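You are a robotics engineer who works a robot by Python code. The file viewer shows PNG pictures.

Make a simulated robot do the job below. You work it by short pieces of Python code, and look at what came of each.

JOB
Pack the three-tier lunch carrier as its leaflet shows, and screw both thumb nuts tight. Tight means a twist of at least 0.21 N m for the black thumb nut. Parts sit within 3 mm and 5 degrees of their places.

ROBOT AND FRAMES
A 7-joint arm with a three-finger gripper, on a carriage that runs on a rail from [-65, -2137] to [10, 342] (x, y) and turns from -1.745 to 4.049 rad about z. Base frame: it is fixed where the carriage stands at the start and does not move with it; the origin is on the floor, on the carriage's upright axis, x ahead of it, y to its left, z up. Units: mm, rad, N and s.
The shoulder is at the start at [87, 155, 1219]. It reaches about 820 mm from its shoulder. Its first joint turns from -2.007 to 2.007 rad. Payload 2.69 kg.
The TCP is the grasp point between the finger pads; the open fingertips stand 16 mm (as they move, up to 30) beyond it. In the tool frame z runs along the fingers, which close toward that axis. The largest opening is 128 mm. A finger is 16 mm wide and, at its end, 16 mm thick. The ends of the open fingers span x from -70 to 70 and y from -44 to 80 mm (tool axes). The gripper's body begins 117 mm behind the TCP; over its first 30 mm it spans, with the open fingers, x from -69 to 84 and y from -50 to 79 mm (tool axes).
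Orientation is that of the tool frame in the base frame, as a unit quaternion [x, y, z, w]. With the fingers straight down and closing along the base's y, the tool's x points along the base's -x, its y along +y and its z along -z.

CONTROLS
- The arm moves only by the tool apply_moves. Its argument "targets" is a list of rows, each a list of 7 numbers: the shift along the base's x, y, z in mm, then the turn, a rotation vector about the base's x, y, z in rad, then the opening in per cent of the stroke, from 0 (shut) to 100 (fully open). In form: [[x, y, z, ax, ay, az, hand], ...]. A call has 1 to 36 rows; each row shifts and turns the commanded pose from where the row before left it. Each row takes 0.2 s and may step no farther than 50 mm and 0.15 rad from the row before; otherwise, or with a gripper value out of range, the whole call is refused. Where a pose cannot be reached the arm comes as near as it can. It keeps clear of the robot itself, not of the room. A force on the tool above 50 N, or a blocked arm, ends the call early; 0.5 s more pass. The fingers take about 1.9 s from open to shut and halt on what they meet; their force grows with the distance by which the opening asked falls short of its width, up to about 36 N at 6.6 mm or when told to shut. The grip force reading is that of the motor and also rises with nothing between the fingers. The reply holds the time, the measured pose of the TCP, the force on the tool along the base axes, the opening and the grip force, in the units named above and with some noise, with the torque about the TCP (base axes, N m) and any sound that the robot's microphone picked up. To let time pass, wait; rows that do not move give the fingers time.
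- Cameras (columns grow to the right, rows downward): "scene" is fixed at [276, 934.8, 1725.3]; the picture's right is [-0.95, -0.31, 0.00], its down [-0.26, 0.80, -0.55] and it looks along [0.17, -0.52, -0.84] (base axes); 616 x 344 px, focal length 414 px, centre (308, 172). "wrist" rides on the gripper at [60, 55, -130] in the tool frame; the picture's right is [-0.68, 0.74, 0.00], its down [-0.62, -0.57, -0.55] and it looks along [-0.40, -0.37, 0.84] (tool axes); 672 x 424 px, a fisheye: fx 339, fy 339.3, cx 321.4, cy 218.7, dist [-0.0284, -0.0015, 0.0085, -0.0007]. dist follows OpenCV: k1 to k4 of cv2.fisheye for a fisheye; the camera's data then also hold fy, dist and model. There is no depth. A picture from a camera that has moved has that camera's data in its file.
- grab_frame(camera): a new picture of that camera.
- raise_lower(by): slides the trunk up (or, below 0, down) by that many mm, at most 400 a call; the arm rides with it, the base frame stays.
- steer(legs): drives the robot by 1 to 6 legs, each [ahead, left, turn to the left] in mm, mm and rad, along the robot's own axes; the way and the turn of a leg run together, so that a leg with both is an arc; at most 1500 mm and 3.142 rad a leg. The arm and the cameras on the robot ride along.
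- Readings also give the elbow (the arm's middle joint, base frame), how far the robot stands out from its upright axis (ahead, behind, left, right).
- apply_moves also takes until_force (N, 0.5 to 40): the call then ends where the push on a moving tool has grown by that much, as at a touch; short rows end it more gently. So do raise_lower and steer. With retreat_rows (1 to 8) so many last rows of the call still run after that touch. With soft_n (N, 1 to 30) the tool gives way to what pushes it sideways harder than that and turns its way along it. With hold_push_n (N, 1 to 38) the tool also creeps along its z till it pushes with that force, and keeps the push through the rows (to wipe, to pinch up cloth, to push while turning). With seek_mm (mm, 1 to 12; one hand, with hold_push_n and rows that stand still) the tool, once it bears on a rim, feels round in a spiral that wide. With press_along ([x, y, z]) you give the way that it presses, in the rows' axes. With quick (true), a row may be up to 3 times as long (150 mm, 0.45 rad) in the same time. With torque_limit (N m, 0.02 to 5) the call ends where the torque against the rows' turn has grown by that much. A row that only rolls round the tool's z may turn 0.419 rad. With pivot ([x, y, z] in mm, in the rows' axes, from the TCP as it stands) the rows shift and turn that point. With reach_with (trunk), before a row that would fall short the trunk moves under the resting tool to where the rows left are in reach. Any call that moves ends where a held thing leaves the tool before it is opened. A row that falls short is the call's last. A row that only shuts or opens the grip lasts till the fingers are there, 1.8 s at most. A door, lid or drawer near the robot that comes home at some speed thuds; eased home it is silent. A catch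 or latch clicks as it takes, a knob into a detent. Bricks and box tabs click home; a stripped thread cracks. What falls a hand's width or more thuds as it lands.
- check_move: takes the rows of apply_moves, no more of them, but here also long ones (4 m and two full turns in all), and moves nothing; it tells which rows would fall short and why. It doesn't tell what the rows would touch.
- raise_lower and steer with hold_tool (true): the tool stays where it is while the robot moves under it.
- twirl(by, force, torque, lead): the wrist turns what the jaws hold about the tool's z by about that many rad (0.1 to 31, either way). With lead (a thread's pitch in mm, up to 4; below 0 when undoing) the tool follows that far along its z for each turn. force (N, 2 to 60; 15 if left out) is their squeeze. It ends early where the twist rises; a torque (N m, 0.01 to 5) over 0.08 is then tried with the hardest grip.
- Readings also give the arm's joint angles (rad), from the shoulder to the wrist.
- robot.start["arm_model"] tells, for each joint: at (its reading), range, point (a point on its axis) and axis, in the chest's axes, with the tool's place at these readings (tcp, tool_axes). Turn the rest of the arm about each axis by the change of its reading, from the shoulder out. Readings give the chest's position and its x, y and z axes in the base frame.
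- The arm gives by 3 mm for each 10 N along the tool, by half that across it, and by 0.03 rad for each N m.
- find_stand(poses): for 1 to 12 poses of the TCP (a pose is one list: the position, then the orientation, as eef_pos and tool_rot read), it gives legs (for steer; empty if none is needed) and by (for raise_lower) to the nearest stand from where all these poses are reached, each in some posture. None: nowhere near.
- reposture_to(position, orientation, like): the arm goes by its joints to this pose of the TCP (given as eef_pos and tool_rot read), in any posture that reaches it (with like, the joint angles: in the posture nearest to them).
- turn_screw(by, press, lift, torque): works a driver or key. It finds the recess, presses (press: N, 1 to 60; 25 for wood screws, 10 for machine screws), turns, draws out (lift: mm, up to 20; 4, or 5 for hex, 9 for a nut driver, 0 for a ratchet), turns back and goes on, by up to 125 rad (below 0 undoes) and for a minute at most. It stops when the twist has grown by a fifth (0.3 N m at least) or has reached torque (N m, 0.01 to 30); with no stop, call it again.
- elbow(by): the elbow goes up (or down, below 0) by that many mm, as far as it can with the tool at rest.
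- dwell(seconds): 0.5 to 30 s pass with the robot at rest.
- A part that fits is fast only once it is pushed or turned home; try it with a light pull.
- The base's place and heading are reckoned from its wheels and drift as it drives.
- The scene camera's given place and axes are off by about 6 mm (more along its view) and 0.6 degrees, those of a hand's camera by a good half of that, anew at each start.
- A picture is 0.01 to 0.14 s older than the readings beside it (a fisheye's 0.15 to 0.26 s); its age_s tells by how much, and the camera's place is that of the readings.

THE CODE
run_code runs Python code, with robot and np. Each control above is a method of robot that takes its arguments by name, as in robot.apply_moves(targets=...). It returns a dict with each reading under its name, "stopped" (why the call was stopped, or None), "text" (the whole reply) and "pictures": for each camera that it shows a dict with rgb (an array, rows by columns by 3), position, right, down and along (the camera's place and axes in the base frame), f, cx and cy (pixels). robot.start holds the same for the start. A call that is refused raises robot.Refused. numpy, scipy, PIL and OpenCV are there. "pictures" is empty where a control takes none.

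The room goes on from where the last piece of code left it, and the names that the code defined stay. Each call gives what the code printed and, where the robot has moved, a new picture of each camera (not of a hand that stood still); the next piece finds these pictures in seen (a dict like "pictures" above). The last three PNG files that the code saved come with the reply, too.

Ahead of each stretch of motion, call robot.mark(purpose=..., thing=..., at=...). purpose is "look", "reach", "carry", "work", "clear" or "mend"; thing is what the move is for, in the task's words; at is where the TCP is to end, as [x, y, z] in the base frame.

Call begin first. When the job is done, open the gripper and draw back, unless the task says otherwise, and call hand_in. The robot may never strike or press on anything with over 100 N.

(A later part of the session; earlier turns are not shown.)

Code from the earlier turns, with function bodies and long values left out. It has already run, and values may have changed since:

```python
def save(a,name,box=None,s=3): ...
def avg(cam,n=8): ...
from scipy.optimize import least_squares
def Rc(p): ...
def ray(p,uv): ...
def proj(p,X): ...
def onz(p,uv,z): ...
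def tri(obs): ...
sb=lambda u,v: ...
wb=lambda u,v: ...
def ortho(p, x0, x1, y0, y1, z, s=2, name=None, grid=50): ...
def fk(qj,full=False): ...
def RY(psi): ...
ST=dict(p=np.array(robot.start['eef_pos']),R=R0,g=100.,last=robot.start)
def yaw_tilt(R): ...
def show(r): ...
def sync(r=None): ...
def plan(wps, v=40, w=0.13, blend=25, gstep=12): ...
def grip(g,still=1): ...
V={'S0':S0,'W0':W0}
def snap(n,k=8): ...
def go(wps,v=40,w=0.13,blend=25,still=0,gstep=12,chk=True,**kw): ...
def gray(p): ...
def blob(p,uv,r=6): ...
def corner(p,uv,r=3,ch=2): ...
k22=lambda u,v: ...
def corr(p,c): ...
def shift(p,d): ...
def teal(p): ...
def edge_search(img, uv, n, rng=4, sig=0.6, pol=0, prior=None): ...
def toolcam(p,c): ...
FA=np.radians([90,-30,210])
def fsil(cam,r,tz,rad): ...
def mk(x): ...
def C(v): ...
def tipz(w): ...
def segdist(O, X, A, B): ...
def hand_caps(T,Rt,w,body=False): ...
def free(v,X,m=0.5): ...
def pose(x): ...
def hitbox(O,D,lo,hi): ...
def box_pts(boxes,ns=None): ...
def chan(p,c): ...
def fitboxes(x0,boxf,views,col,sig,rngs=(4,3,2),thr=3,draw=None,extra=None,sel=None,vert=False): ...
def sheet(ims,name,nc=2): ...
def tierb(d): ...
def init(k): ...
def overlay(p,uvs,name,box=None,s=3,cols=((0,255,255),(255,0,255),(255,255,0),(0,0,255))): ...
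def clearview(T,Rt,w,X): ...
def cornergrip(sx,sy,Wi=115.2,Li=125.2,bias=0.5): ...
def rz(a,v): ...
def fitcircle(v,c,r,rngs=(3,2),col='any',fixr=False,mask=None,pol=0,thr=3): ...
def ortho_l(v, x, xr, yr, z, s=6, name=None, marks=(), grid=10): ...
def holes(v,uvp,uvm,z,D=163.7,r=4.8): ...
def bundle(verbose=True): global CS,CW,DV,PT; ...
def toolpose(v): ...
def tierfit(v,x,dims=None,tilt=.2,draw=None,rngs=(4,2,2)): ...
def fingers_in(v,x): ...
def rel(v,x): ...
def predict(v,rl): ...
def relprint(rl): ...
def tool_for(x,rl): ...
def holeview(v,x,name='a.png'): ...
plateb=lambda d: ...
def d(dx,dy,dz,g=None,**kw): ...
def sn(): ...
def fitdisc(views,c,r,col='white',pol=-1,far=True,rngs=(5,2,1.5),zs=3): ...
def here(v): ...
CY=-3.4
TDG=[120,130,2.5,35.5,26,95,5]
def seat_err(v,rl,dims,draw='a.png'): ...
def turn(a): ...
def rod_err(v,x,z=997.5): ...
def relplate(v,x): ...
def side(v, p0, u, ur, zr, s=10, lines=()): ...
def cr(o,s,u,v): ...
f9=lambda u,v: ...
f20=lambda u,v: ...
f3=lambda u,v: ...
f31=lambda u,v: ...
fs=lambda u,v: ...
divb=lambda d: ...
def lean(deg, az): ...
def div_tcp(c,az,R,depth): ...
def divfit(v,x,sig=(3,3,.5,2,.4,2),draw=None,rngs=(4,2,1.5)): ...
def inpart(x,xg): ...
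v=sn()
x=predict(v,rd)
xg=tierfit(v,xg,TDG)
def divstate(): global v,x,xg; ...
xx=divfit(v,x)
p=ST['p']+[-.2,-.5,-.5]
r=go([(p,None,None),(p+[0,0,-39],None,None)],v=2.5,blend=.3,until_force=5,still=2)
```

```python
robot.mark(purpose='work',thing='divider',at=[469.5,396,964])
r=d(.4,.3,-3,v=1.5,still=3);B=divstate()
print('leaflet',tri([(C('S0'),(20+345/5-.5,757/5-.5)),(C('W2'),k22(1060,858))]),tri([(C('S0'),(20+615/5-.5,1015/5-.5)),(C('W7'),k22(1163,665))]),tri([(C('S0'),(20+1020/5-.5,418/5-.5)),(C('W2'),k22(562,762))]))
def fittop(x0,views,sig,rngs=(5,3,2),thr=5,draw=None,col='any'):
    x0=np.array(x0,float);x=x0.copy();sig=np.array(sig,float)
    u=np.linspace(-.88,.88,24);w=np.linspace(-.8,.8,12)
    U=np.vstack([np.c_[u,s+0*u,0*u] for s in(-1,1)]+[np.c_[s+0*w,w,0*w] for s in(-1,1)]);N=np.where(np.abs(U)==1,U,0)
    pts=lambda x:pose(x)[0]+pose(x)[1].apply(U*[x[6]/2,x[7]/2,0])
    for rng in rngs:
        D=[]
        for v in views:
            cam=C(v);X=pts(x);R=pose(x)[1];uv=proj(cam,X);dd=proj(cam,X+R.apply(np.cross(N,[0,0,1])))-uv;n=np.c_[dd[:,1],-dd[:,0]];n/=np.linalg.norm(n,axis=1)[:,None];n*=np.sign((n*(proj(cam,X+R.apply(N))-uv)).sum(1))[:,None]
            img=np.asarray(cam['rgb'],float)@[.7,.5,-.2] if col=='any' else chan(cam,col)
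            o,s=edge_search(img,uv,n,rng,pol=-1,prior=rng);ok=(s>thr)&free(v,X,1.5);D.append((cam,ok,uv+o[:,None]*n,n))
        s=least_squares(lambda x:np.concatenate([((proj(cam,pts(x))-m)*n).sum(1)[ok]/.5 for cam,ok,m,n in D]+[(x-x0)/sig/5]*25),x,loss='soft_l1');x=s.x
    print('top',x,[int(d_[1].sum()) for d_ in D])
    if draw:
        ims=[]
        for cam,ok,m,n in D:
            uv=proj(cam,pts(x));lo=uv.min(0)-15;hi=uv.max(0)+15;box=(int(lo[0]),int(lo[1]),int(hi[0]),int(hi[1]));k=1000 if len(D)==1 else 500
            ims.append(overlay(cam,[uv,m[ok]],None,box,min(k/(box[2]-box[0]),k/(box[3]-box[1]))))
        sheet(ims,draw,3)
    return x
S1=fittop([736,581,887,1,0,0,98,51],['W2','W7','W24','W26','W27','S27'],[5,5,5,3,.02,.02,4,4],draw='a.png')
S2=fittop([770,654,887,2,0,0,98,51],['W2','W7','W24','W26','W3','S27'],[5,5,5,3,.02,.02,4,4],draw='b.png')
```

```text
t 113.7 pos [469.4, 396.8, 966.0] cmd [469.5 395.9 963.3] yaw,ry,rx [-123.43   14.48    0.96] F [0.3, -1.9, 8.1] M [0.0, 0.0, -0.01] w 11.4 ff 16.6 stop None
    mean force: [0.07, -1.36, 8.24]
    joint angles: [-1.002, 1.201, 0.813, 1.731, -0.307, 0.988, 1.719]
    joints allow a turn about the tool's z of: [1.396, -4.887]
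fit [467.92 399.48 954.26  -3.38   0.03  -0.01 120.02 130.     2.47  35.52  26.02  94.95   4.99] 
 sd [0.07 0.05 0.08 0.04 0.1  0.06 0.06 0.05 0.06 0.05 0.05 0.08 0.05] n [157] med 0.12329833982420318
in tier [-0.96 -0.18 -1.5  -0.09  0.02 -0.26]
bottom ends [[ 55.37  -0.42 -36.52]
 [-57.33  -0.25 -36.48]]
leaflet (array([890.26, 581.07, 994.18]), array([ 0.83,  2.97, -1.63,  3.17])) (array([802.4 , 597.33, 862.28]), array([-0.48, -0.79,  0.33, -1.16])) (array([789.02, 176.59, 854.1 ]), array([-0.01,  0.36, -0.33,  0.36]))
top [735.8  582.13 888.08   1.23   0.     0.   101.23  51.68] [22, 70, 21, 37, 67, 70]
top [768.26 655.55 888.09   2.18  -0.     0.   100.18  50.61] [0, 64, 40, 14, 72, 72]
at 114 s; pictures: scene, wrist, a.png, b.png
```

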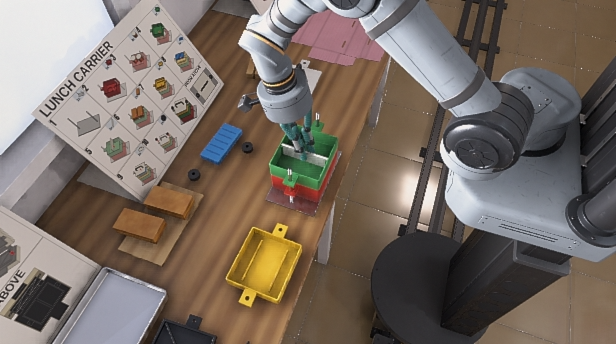

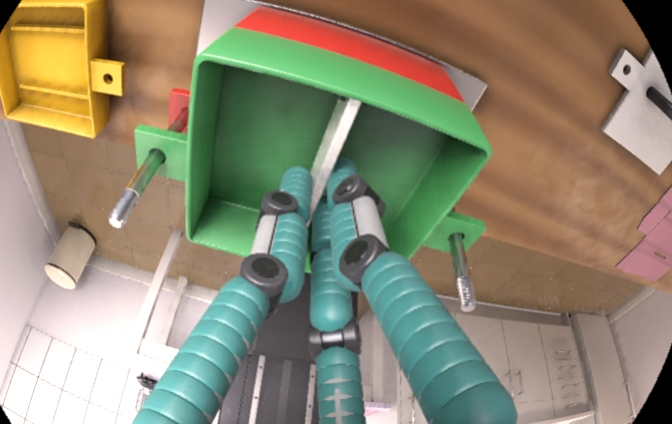

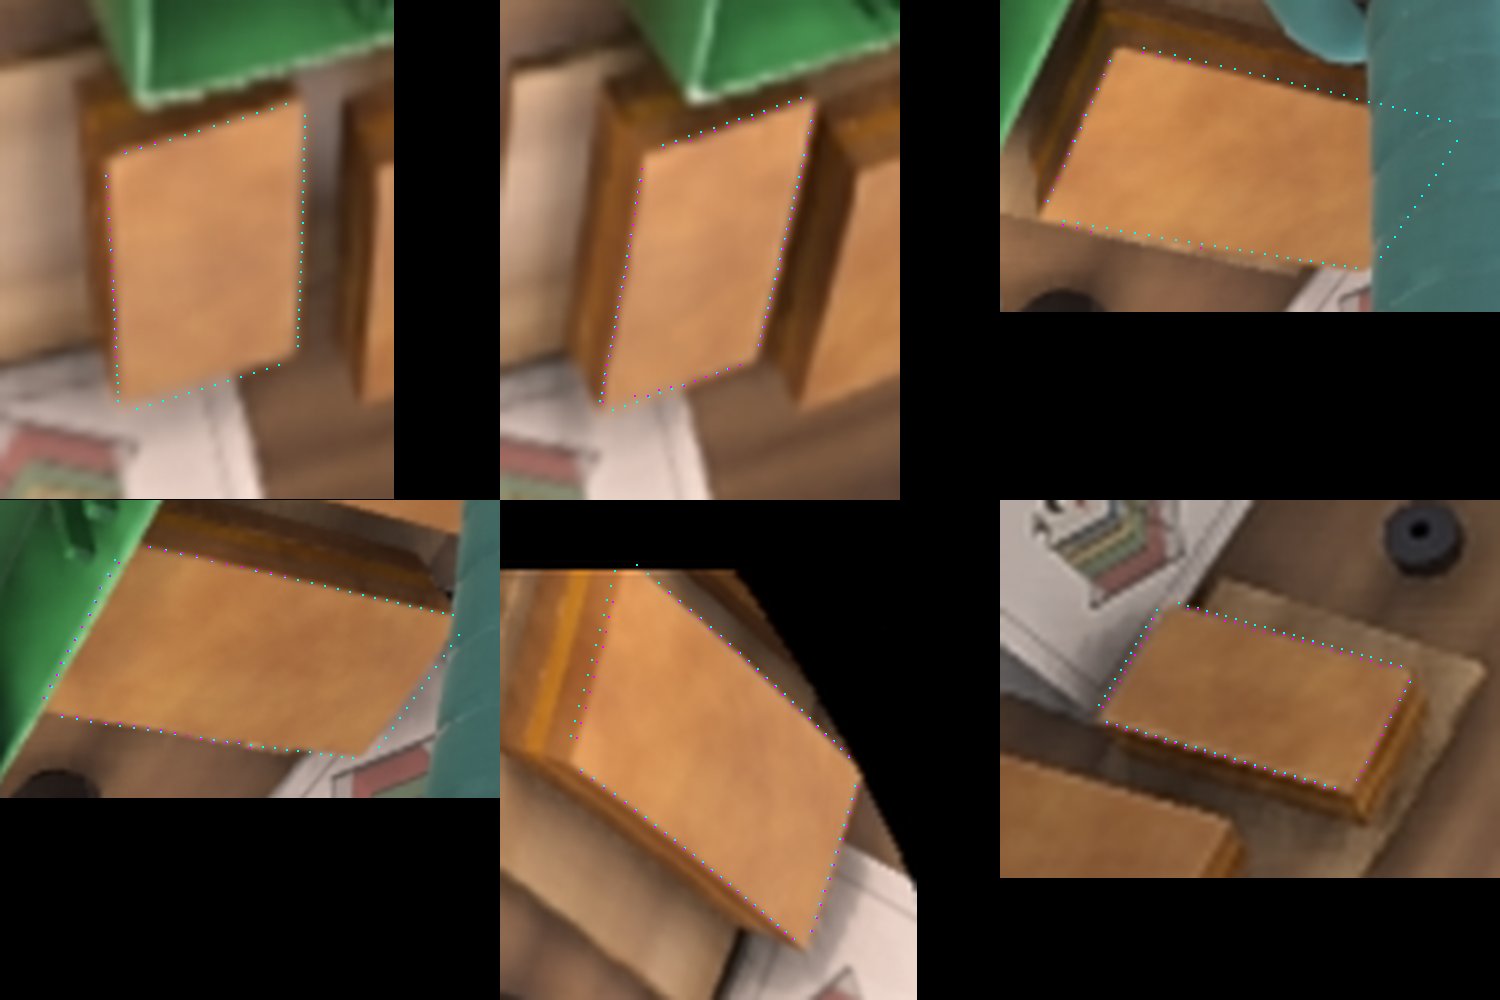

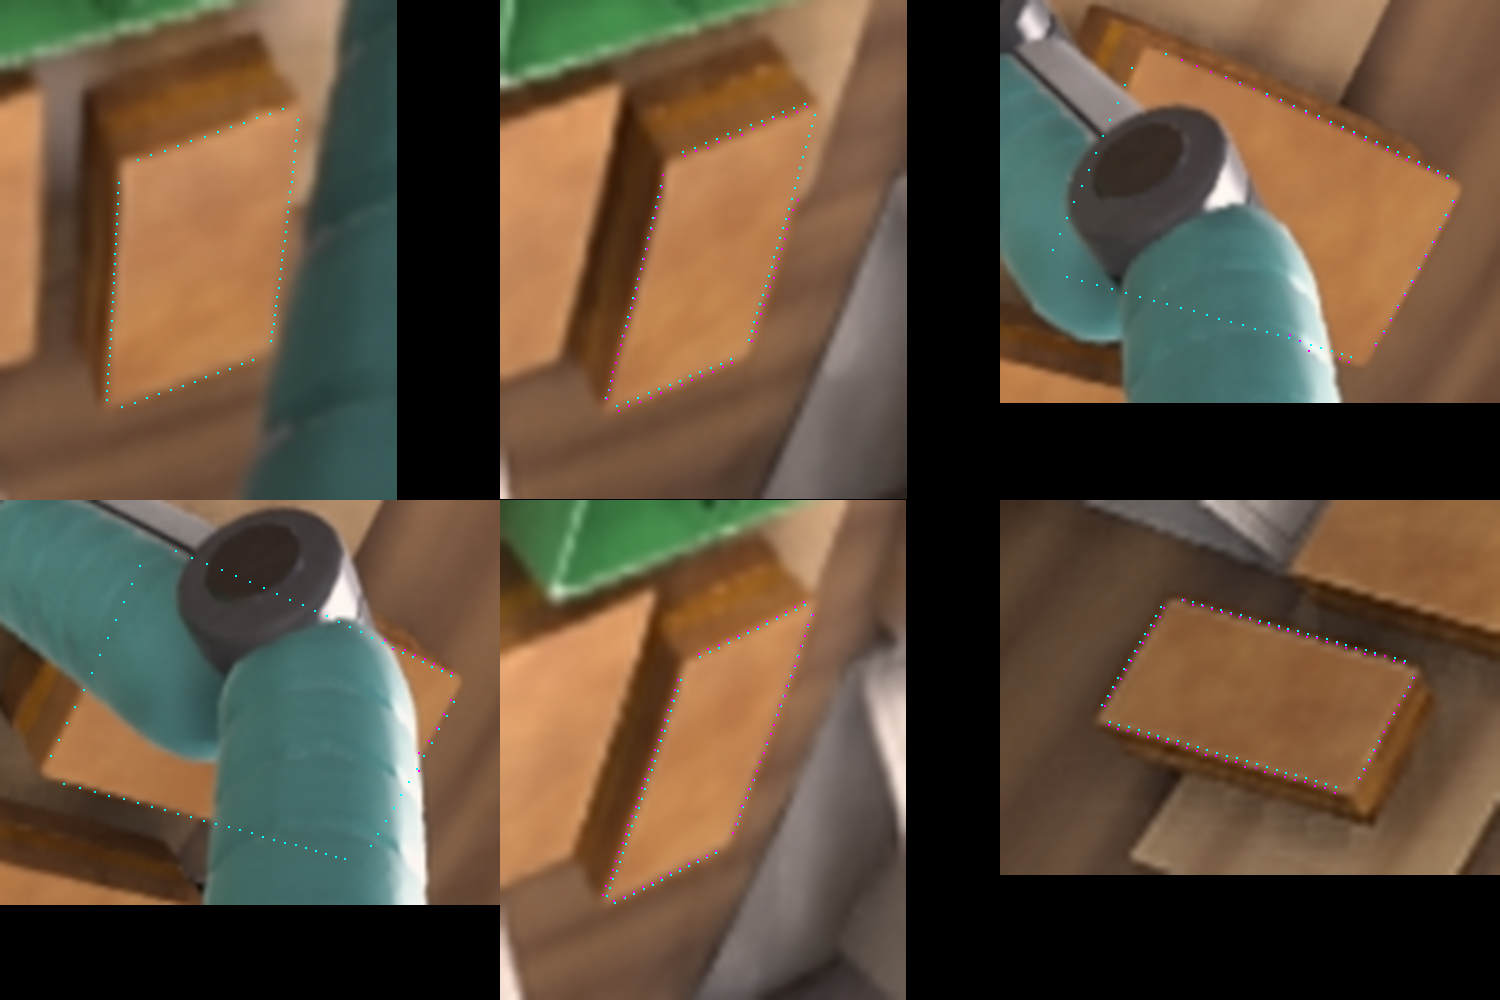

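```python
CAR=np.array([466.8,399.8]);SD=[98,51]
robot.mark(purpose='clear',thing='divider',at=[475,397,1010])
r=d(0,0,2.5,g=18,gstep=6)
p=ST['p'].copy()
RS=lean(6,196)*RY(-58.8)
def sw_tcp(c,yaw,R,off,depth): return np.array(c[:3])+rz(yaw,off)-[0,0,depth]-R.apply([0,0,28.2])
tg=sw_tcp([735.5,582,888],1.2,RS,[-4,11.2],14.3)
robot.mark(purpose='reach',thing='sandwich',at=list(tg))
wp=[(p+[6,0,42],None,22),([575,425,1005],lean(8,0)*RY(-100),40),(tg+[-15,-6,55],RS,65.6),(tg+[-3,-1,28],RS,None)]
rows=plan(wp+[(tg,RS,None)],36)[0];print(robot.check_move(targets=rows)['text'])
r=go(wp,v=36,blend=25,still=3)
v=sn();s1=fittop([735.5,582,888,1.2,0,0]+SD,[v],[5,5,.5,3,.02,.02,2,2],draw='a.png');fingers_in(v,s1);s2=fittop([769,655.5,888,2.2,0,0]+SD,[v],[5,5,.5,3,.02,.02,2,2]);fingers_in(v,s2)
ortho_l(v,s1,(-60,90),(-45,110),0,7,'b.png');
```

```text
t 115.1 pos [470.5, 396.5, 963.1] cmd [469.5 395.9 965.8] yaw,ry,rx [-123.45   14.43    1.12] F [0.8, 0.0, 0.4] M [-0.03, 0.0, 0.02] w 22.5 ff 0.1 stop None
    joint angles: [-1.0, 1.199, 0.819, 1.73, -0.304, 0.986, 1.719]
    joints allow a turn about the tool's z of: [1.396, -4.887]
every row is in reach
t 118.7 pos [727.7, 590.5, 928.5] cmd [725.43 591.3  929.75] yaw,ry,rx [-58.84  -5.59   1.98] F [-0.3, -0.1, 0.4] M [0.0, 0.01, -0.02] w 83.7 ff 0.1 stop None
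    mean force: [0.29, -0.09, -0.08]
    joint angles: [-0.499, 0.166, 1.396, 0.525, -0.368, 1.314, 0.993]
    joints allow a turn about the tool's z of: [2.094, -4.014]
top [733.67 581.14 888.01   1.23   0.    -0.    98.15  51.06] [40]
finger tips in part frame
 [[ 39.31  33.86  17.75]
 [-46.61  34.5    9.18]
 [ -3.96 -40.56  11.06]]
top [767.83 654.91 888.07   1.75  -0.     0.    99.93  51.41] [57]
finger tips in part frame
 [[   3.22  -39.18   17.69]
 [ -82.69  -37.77    9.12]
 [ -40.73 -113.2    11.  ]]
at 119 s; pictures: scene, wrist, a.png, b.png
```

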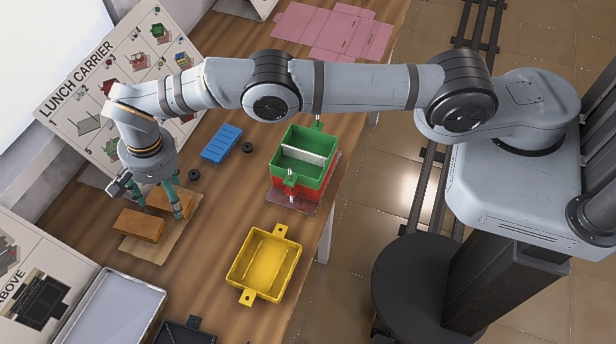

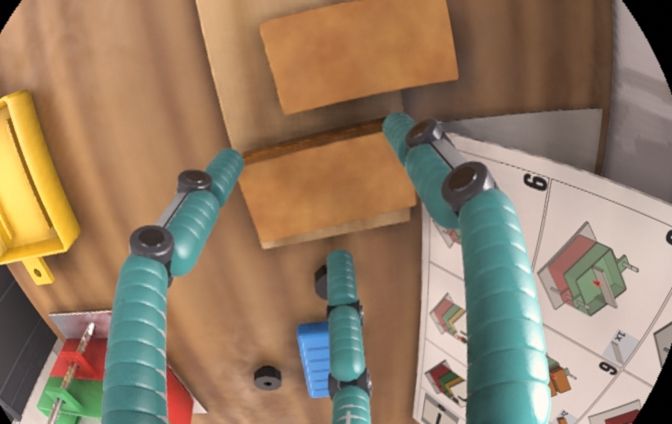

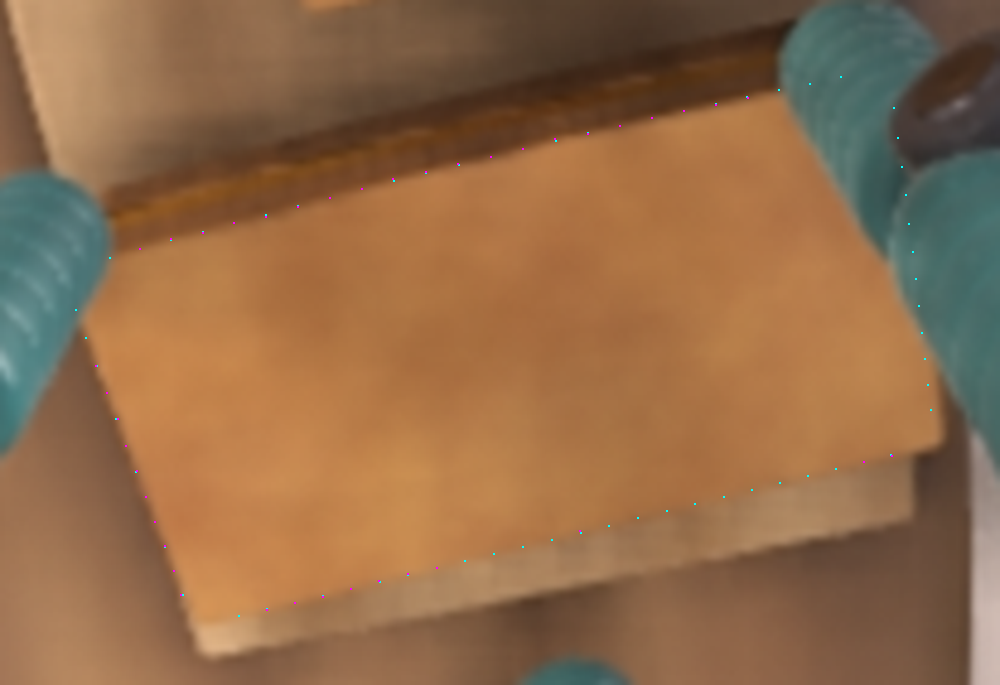

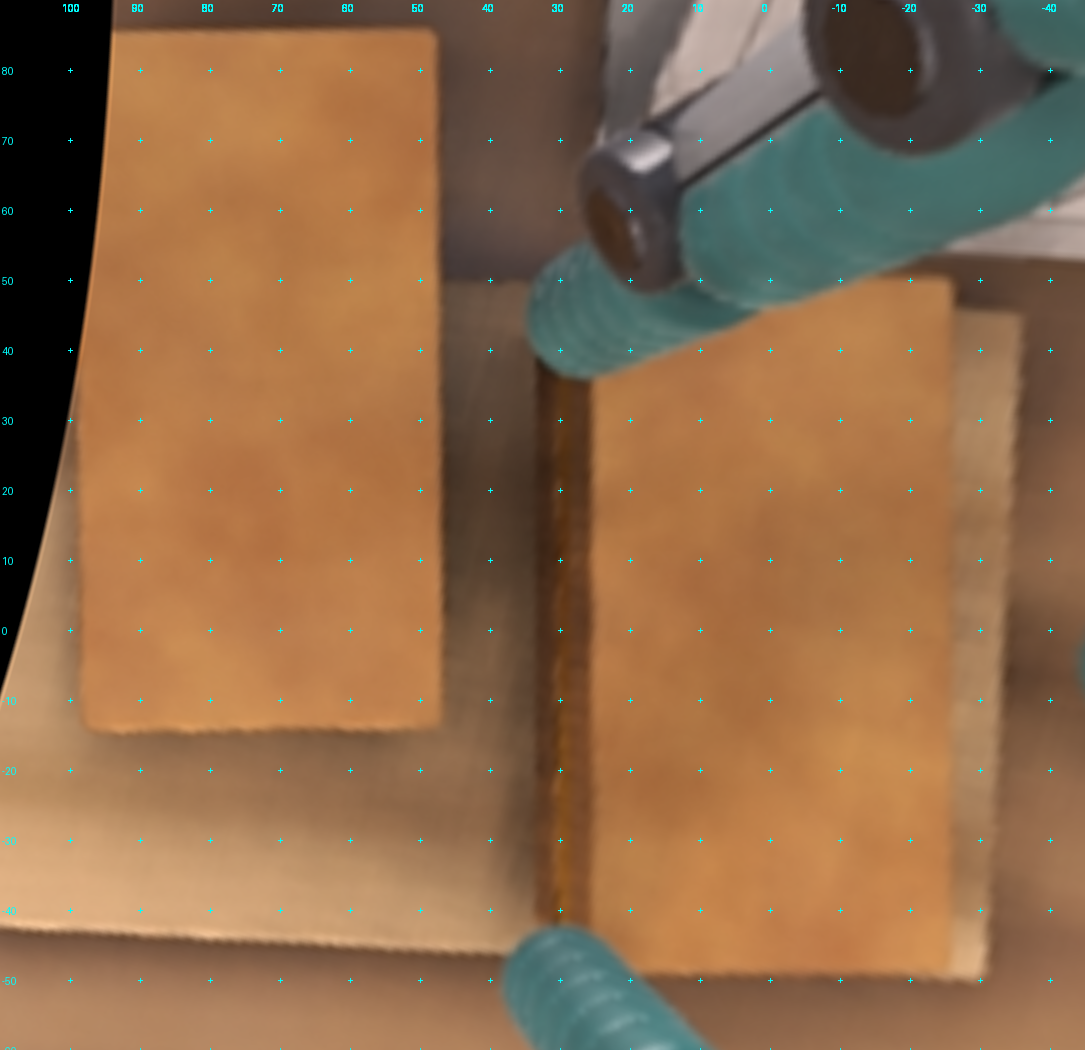

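```python
SD=[100,51.5];vS=v
fittop([735,581.5,886,1.2,0,0]+SD,[v,'W7','W24','W2','W28','S27'],[5,5,9,3,.02,.02,4,4],rngs=(3,2,2))
fittop([768,655,886,2,0,0]+SD,[v,'W7','W24','W3','S27'],[5,5,9,3,.02,.02,4,4],rngs=(3,2,2))
print('board',tri([(C(v),(264,247.5)),(C('W7'),k22(1106,565)),(C('W2'),k22(953,590)),(C('S0'),sb(414,659))]),tri([(C(v),(410,219)),(C('W7'),k22(1091,671)),(C('W2'),k22(957,689)),(C('S0'),sb(252,607))]))
sheet([side('W28',s1[:3]+rz(1.2,[-49.5,0]),91.2,(-60,30),(840,900),8),side('W7',s2[:3]+rz(2,[-50,0]),92,(-45,45),(840,900),8),side(v,s1[:3]+rz(1.2,[0,25.6]),1.2,(-45,45),(840,900),8),side('W21',s1[:3]+rz(1.2,[0,-25.6]),1.2,(-60,30),(840,900),8)],'a.png')
print(onz(C('S27'),[(162,265.5),(117.5,249),(203,194)],860))
```

```text
top [734.45 581.41 888.5    1.33   0.     0.    99.43  51.12] [44, 70, 24, 22, 67, 71]
top [767.75 655.01 888.63   1.8   -0.01   0.    99.74  51.28] [56, 65, 40, 72, 72]
board (array([677.69, 530.9 , 856.42]), array([-0.59, -1.2 , -0.02, -0.03, -0.25,  0.82,  0.28,  0.07])) (array([788.05, 528.21, 858.15]), array([-0.58, -1.41, -0.34, -0.04,  0.57, -0.02,  0.15, -0.62]))
[[681.05 720.43 860.  ]
 [792.59 717.87 860.  ]
 [677.09 531.95 860.  ]]
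at 119 s; pictures: a.png
```

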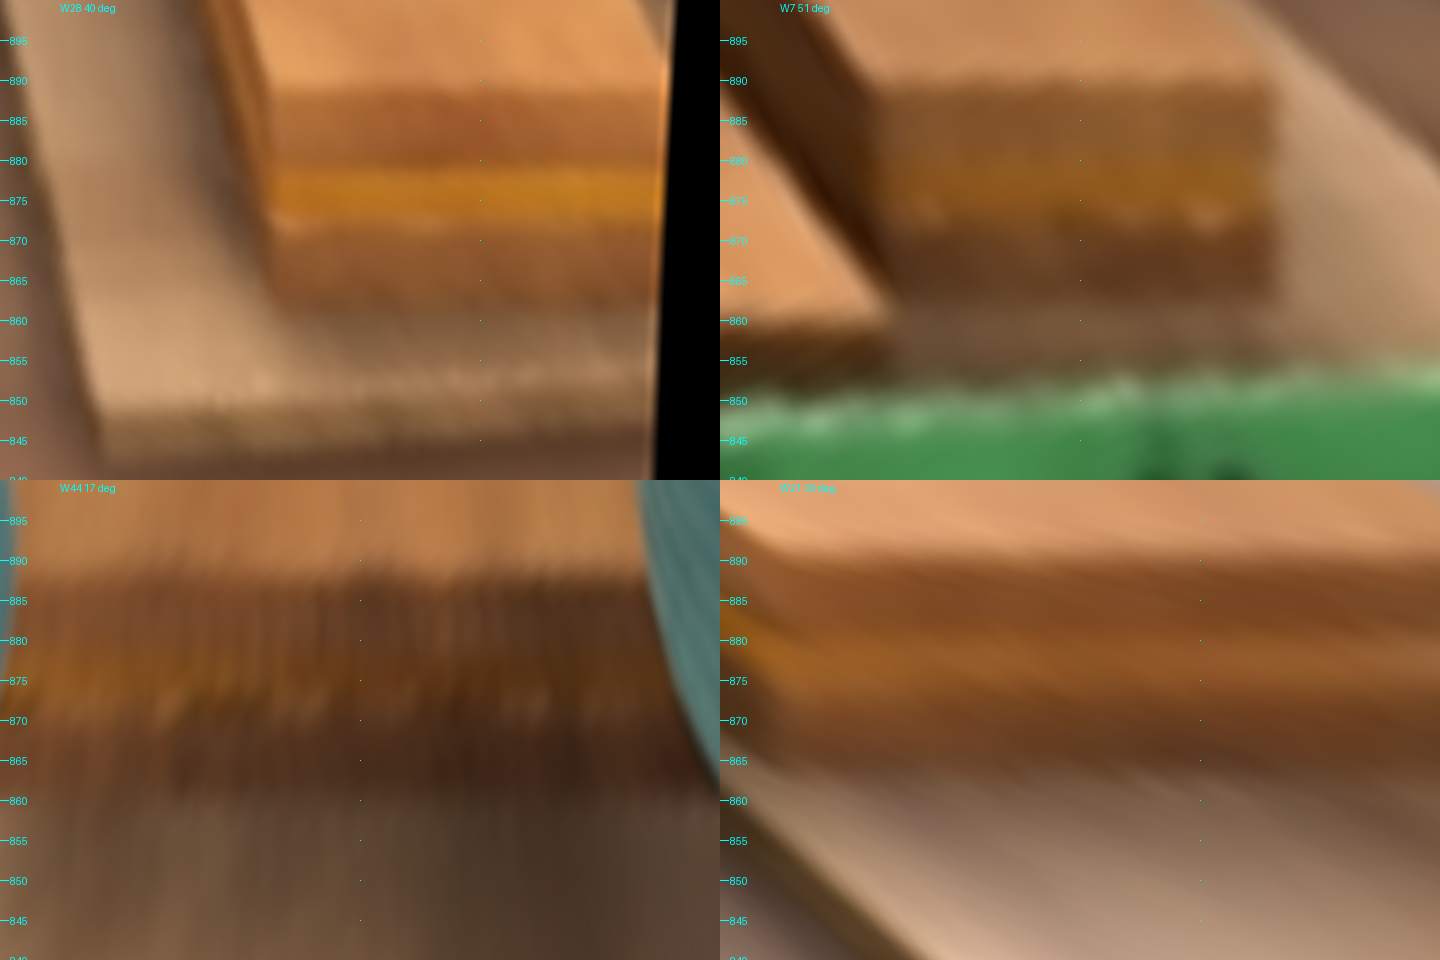

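```python
here(v);ST['R']=RS
r=d(0,2.2,-27.7,v=9,still=2)
v=sn();s1=fittop([*s1[:6]]+SD,[v],[5,5,.5,3,.02,.02,1,1]);F=fingers_in(v,s1)
if F[0,2]<-8.5 and F[1,0]>-50:
    r=grip(55.5,1)
    v=sn();s1=fittop([*s1[:6]]+SD,[v],[5,5,.5,3,.02,.02,1,1],draw='a.png');F=fingers_in(v,s1);rs=rel(v,s1);relprint(rs)
```

```text
t 120.3 pos [727.3, 595.7, 900.3] cmd [727.07 591.62 899.7 ] yaw,ry,rx [-59.03  -5.75   2.01] F [0.9, -1.0, 0.4] M [0.01, -0.01, 0.01] w 83.7 ff 0.1 stop None
    mean force: [0.18, -0.06, 0.0]
    joint angles: [-0.464, 0.113, 1.487, 0.438, -0.37, 1.311, 1.014]
    joints allow a turn about the tool's z of: [2.094, -4.014]
top [735.92 581.72 888.01   1.48   0.    -0.    99.95  51.63] [46]
finger tips in part frame
 [[ 37.73  38.86 -10.04]
 [-48.19  39.86 -18.55]
 [ -5.85 -35.37 -16.79]]
t 121.4 pos [727.4, 595.4, 900.6] cmd [727.07 591.62 899.7 ] yaw,ry,rx [-59.04  -5.69   1.91] F [-0.6, 0.1, 0.6] M [-0.04, -0.02, -0.01] w 73.9 ff 13.2 stop None
    mean force: [0.02, 0.15, 0.15]
    joint angles: [-0.466, 0.115, 1.485, 0.44, -0.37, 1.309, 1.014]
    joints allow a turn about the tool's z of: [2.094, -4.014]
top [735.59 582.03 888.28   0.88   0.    -0.   100.01  55.03] [33]
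finger tips in part frame
 [[ 33.63  36.18 -11.73]
 [-43.84  36.29 -19.5 ]
 [ -4.99 -31.15 -17.77]]
in hand [-14.82  -0.83  11.96] [59.9   5.73 -1.84]
at 121 s; pictures: scene, wrist, a.png
```

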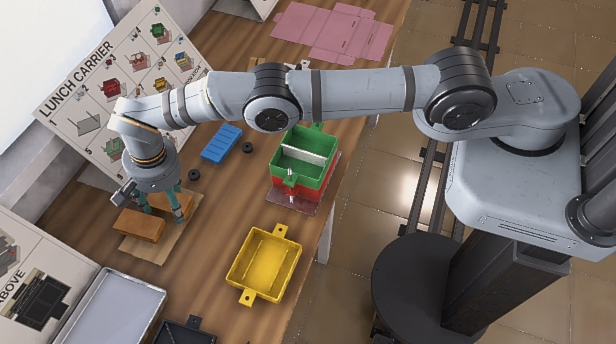

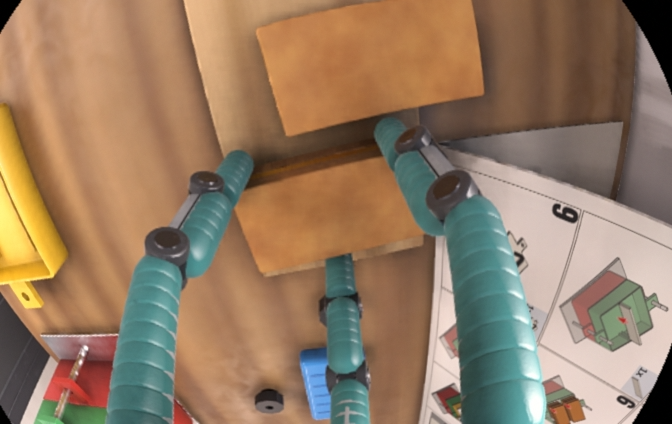

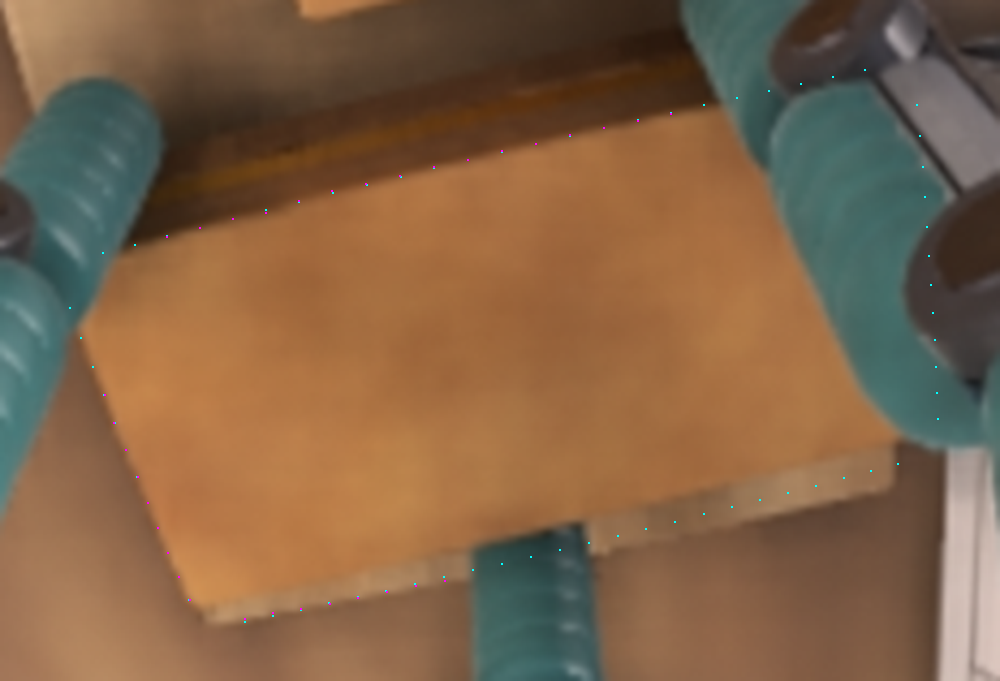

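```python
s1[:3]+=rz(1,[0,1.75]);rs=rel(v,s1);here(v)
def incar(dx,dy,z): return np.r_[CAR,z]+rz(CY,[dx,dy])
h1=tool_for([*incar(2.5,31.8,955+36),CY,5.7,0],rs);h2=tool_for([*incar(2.5,31.8,955+52),CY,5.7,0],rs);h3=tool_for([*incar(110,20,955+52),CY,5.7,0],rs)
print(h1[0],yaw_tilt(h1[1]))
# the outer fingers pass the left rod: keep them above its top on the way in
h2=tool_for([*incar(2.5,31.8,1024),CY,5.7,0],rs);h3=tool_for([*incar(100,50,1024),CY,5.7,0],rs)
robot.mark(purpose='carry',thing='sandwich',at=list(h1[0]-[0,0,17]))
p=ST['p'].copy()
r=go([(p+[-4,-1,42],None,None),(*h3,None),(*h2,None),(*h1,None)],v=26,blend=14,still=3)
v=sn();s1=fittop([*predict(v,rs)]+SD,[v],[3,3,.5,3,.3,.3,.2,.2],rngs=(3,2),draw='a.png');rs=rel(v,s1);relprint(rs)
xg=tierfit(v,[*CAR,954.7,CY,0,0],TDG,draw='b.png');e=inpart(s1,xg);F=fingers_in(v,xg)
```

```text
[ 465.18  442.9  1003.37] [-63.48  -0.14   1.82]
t 125.7 pos [462.9, 443.8, 1004.2] cmd [ 465.18  442.9  1003.37] yaw,ry,rx [-63.34   0.1    1.81] F [-0.2, 0.0, -0.3] M [-0.03, 0.01, 0.01] w 73.8 ff 12.5 stop None
    mean force: [0.12, 0.05, -1.08]
    joint angles: [-1.044, 1.168, 0.518, 2.11, -0.089, 0.6, 0.768]
    joints allow a turn about the tool's z of: [2.269, -4.014]
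top [470.54 430.83 989.92  -3.23   5.84   0.11 100.    51.48] [42]
in hand [-13.12   0.28  12.08] [59.83  5.73 -1.8 ]
fit [466.89 399.47 954.4   -3.29   0.05   0.05 119.99 130.01   2.5   35.5   26.01  94.59   5.  ] 
 sd [0.05 0.09 0.22 0.03 0.12 0.17 0.05 0.05 0.05 0.05 0.05 0.13 0.05] n [119] med 0.10712816925577169
in tier [ 1.82 31.55 35.49  0.06  5.79  0.06]
finger tips in part frame
 [[ 33.86  65.74  20.48]
 [-43.91  65.69  20.56]
 [ -4.98  -1.6   18.35]]
at 126 s; pictures: scene, wrist, a.png, b.png
```

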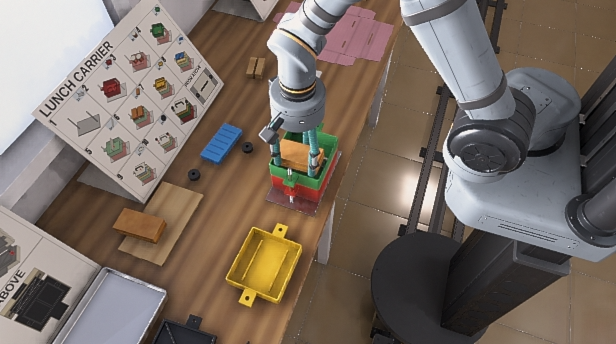

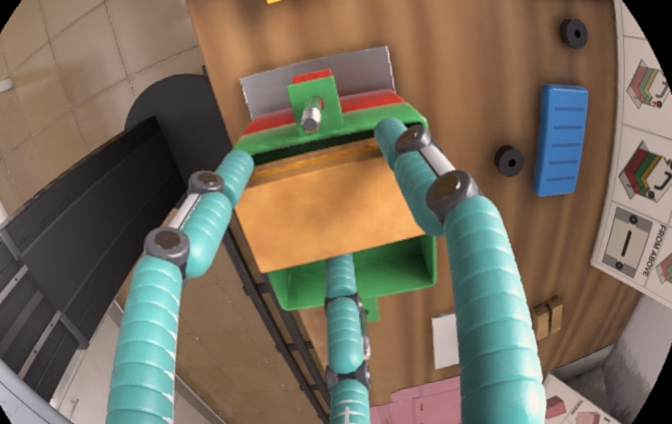

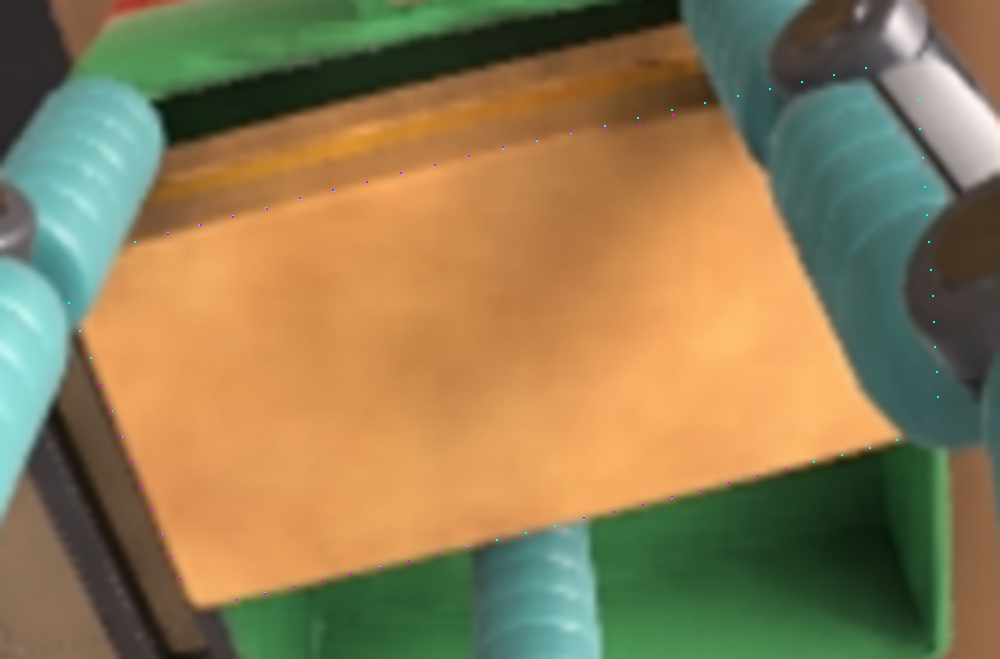

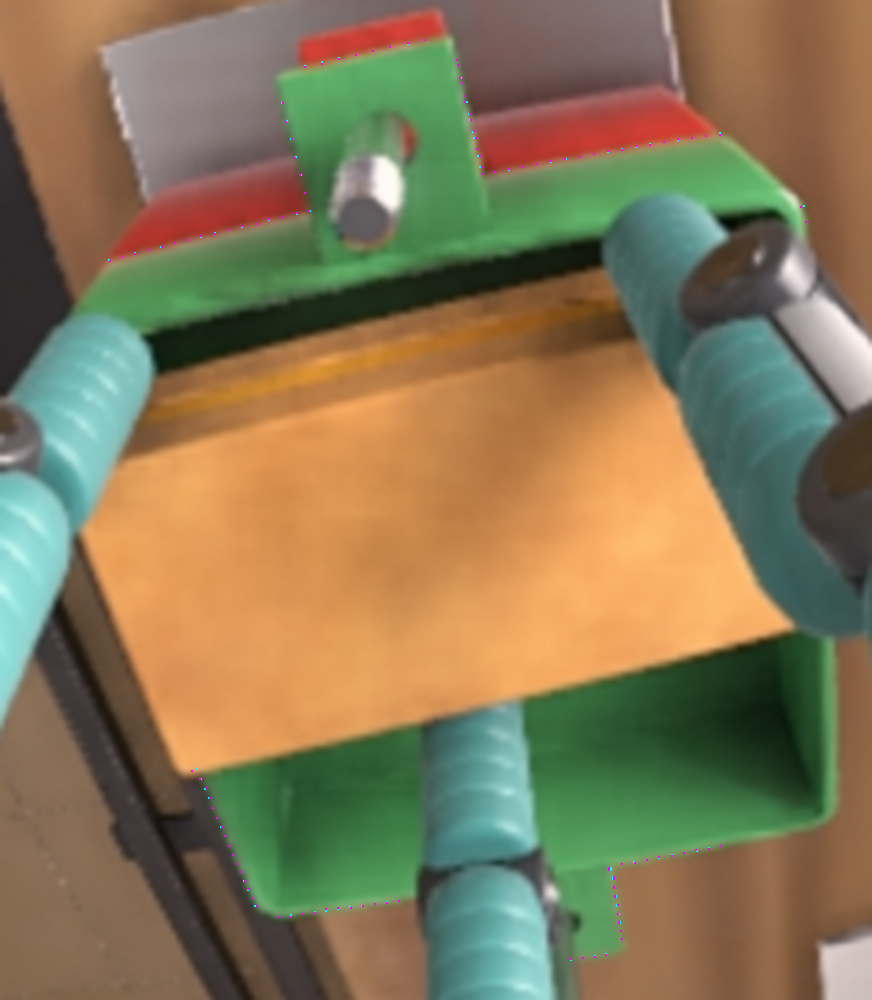

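```python
r=d(.2,.6,-18,v=4,until_force=2.5,still=2)
v=sn();xg=tierfit(v,xg,TDG);e=inpart(predict(v,rs),xg);F=fingers_in(v,xg)
if abs(e[0]-2)<1.6 and abs(e[1]-32)<1.3 and e[2]<21:
    robot.mark(purpose='clear',thing='sandwich',at=[465,443,1035])
    r=grip(61.5,2)
    v=sn();xg=tierfit(v,xg,TDG);s1=fittop([*(xg[:3]+rz(xg[3],[0,32,-9])),xg[3],0,0]+SD,[v],[5,5,1,3,.1,.1,.2,.2],rngs=(6,3,2),draw='a.png');inpart(s1,xg)
    ortho_l(v,xg,(-70,70),(-70,100),-9,7,'b.png')
```

```text
t 127.7 pos [463.4, 443.2, 986.3] cmd [465.38 443.5  985.37] yaw,ry,rx [-63.34   0.1    1.81] F [0.4, 1.0, -0.3] M [0.06, 0.01, -0.02] w 73.8 ff 13.0 stop None
    mean force: [-0.31, -0.07, -0.88]
    joint angles: [-1.1, 1.234, 0.586, 2.082, -0.072, 0.555, 0.766]
    joints allow a turn about the tool's z of: [2.269, -3.84]
fit [466.74 399.67 954.78  -3.37   0.17   0.17 120.   130.01   2.5   35.5   26.02  94.64   5.  ] 
 sd [0.05 0.08 0.21 0.03 0.12 0.18 0.05 0.05 0.05 0.05 0.05 0.12 0.05] n [121] med 0.0987238143521178
in tier [ 1.05 31.55 18.4   0.04  5.76  0.04]
finger tips in part frame
 [[ 33.11  65.72   3.4 ]
 [-44.66  65.69   3.44]
 [ -5.74  -1.61   1.28]]
t 128.7 pos [463.5, 443.2, 986.4] cmd [465.38 443.5  985.37] yaw,ry,rx [-63.34   0.1    1.81] F [0.9, 0.5, 0.1] M [0.02, -0.02, 0.02] w 78.3 ff 0.2 stop None
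    mean force: [0.19, 0.25, -0.16]
    joint angles: [-1.1, 1.232, 0.586, 2.082, -0.072, 0.555, 0.766]
    joints allow a turn about the tool's z of: [2.269, -3.84]
fit [466.58 399.63 955.06  -3.36   0.14   0.14 119.99 130.01   2.5   35.5   26.01  94.63   5.  ] 
 sd [0.05 0.09 0.19 0.03 0.11 0.15 0.05 0.05 0.05 0.05 0.05 0.12 0.05] n [129] med 0.10548611699012825
top [465.81 430.06 944.27  -2.88  -0.01   0.03 100.    51.25] [48]
in tier [ -2.52  30.3  -10.87   0.48  -0.15  -0.11]
at 129 s; pictures: scene, wrist, a.png, b.png
```

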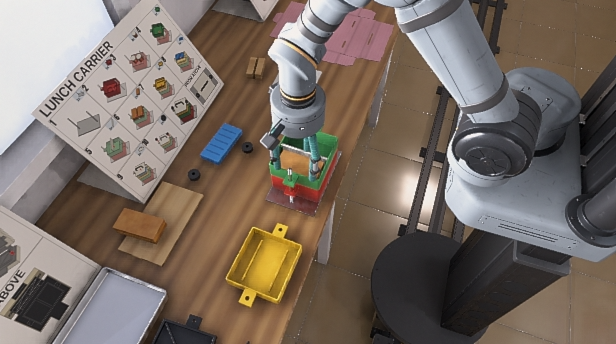

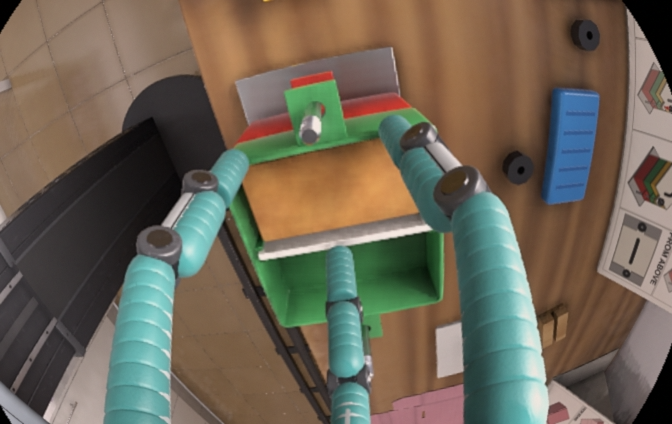

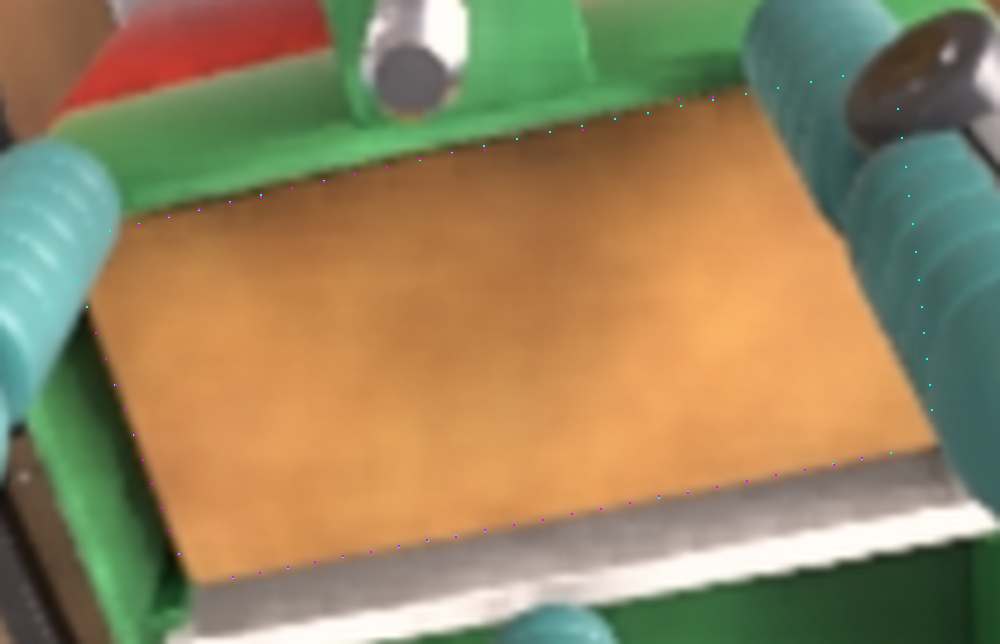

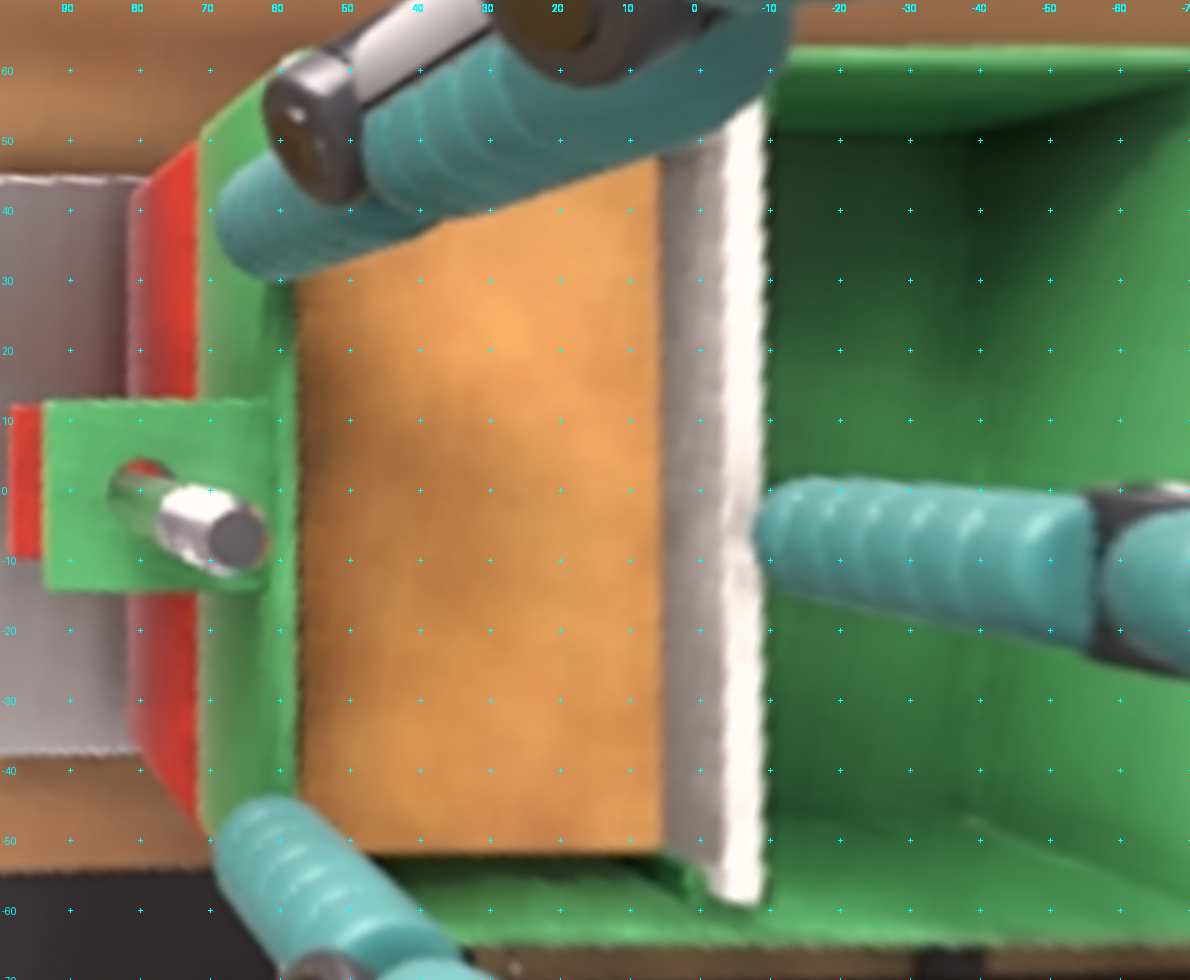

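```python
here(v);ST['R']=h1[1];p=ST['p'].copy()
RS=lean(14.4,194)*RY(-28.1)
def sw_tcp(c,yaw,R,off,depth,tz=28.2): return np.array(c[:3])+rz(yaw,off)-[0,0,depth]-R.apply([0,0,tz])
tg=sw_tcp([768,655,888.5],1.9,RS,[-22,0],8.3,21.3)
robot.mark(purpose='reach',thing='sandwich',at=list(tg))
wp=[(p+[0,0,54],None,None),([600,530,1035],lean(5,194)*RY(-48),None),(tg+[-14,-4,55],RS,60),(tg+[-6,-1.5,30],RS,None)]
rows=plan(wp+[(tg,RS,None)],36)[0];print(robot.check_move(targets=rows)['text'])
r=go(wp,v=36,blend=14,still=3)
def balls_in(v,x):
    T,Rt=toolpose(v);t,R=pose(x);w=V[v]['w'];r=w/2+8
    F=R.inv().apply(T+Rt.apply(np.c_[r*np.cos(FA),r*np.sin(FA),np.full(3,tipz(w)-8)])-t);print('tip centres\n',F,F.mean(0));return F
v=sn();s2=fittop([768,655,888.5,1.9,0,0]+SD,[v],[5,5,.5,3,.02,.02,.5,.5],draw='a.png');F=balls_in(v,s2)
```

```text
every row is in reach
t 132.3 pos [740.4, 654.6, 931.8] cmd [734.87 651.49 930.83] yaw,ry,rx [-27.33 -13.6    3.45] F [0.3, -0.2, 0.3] M [0.0, -0.02, 0.03] w 78.3 ff 0.1 stop None
    mean force: [0.18, 0.23, 0.06]
    joint angles: [-0.606, 0.185, 1.377, 0.576, -0.353, 1.108, 0.627]
    joints allow a turn about the tool's z of: [2.443, -3.665]
top [768.36 655.91 888.28   1.95   0.     0.    99.66  51.42] [42]
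tip centres
 [[ -2.3   39.53  32.14]
 [-70.55  -1.24  13.44]
 [ -1.33 -42.03  28.11]] [-24.73  -1.25  24.56]
at 132 s; pictures: scene, wrist, a.png
```

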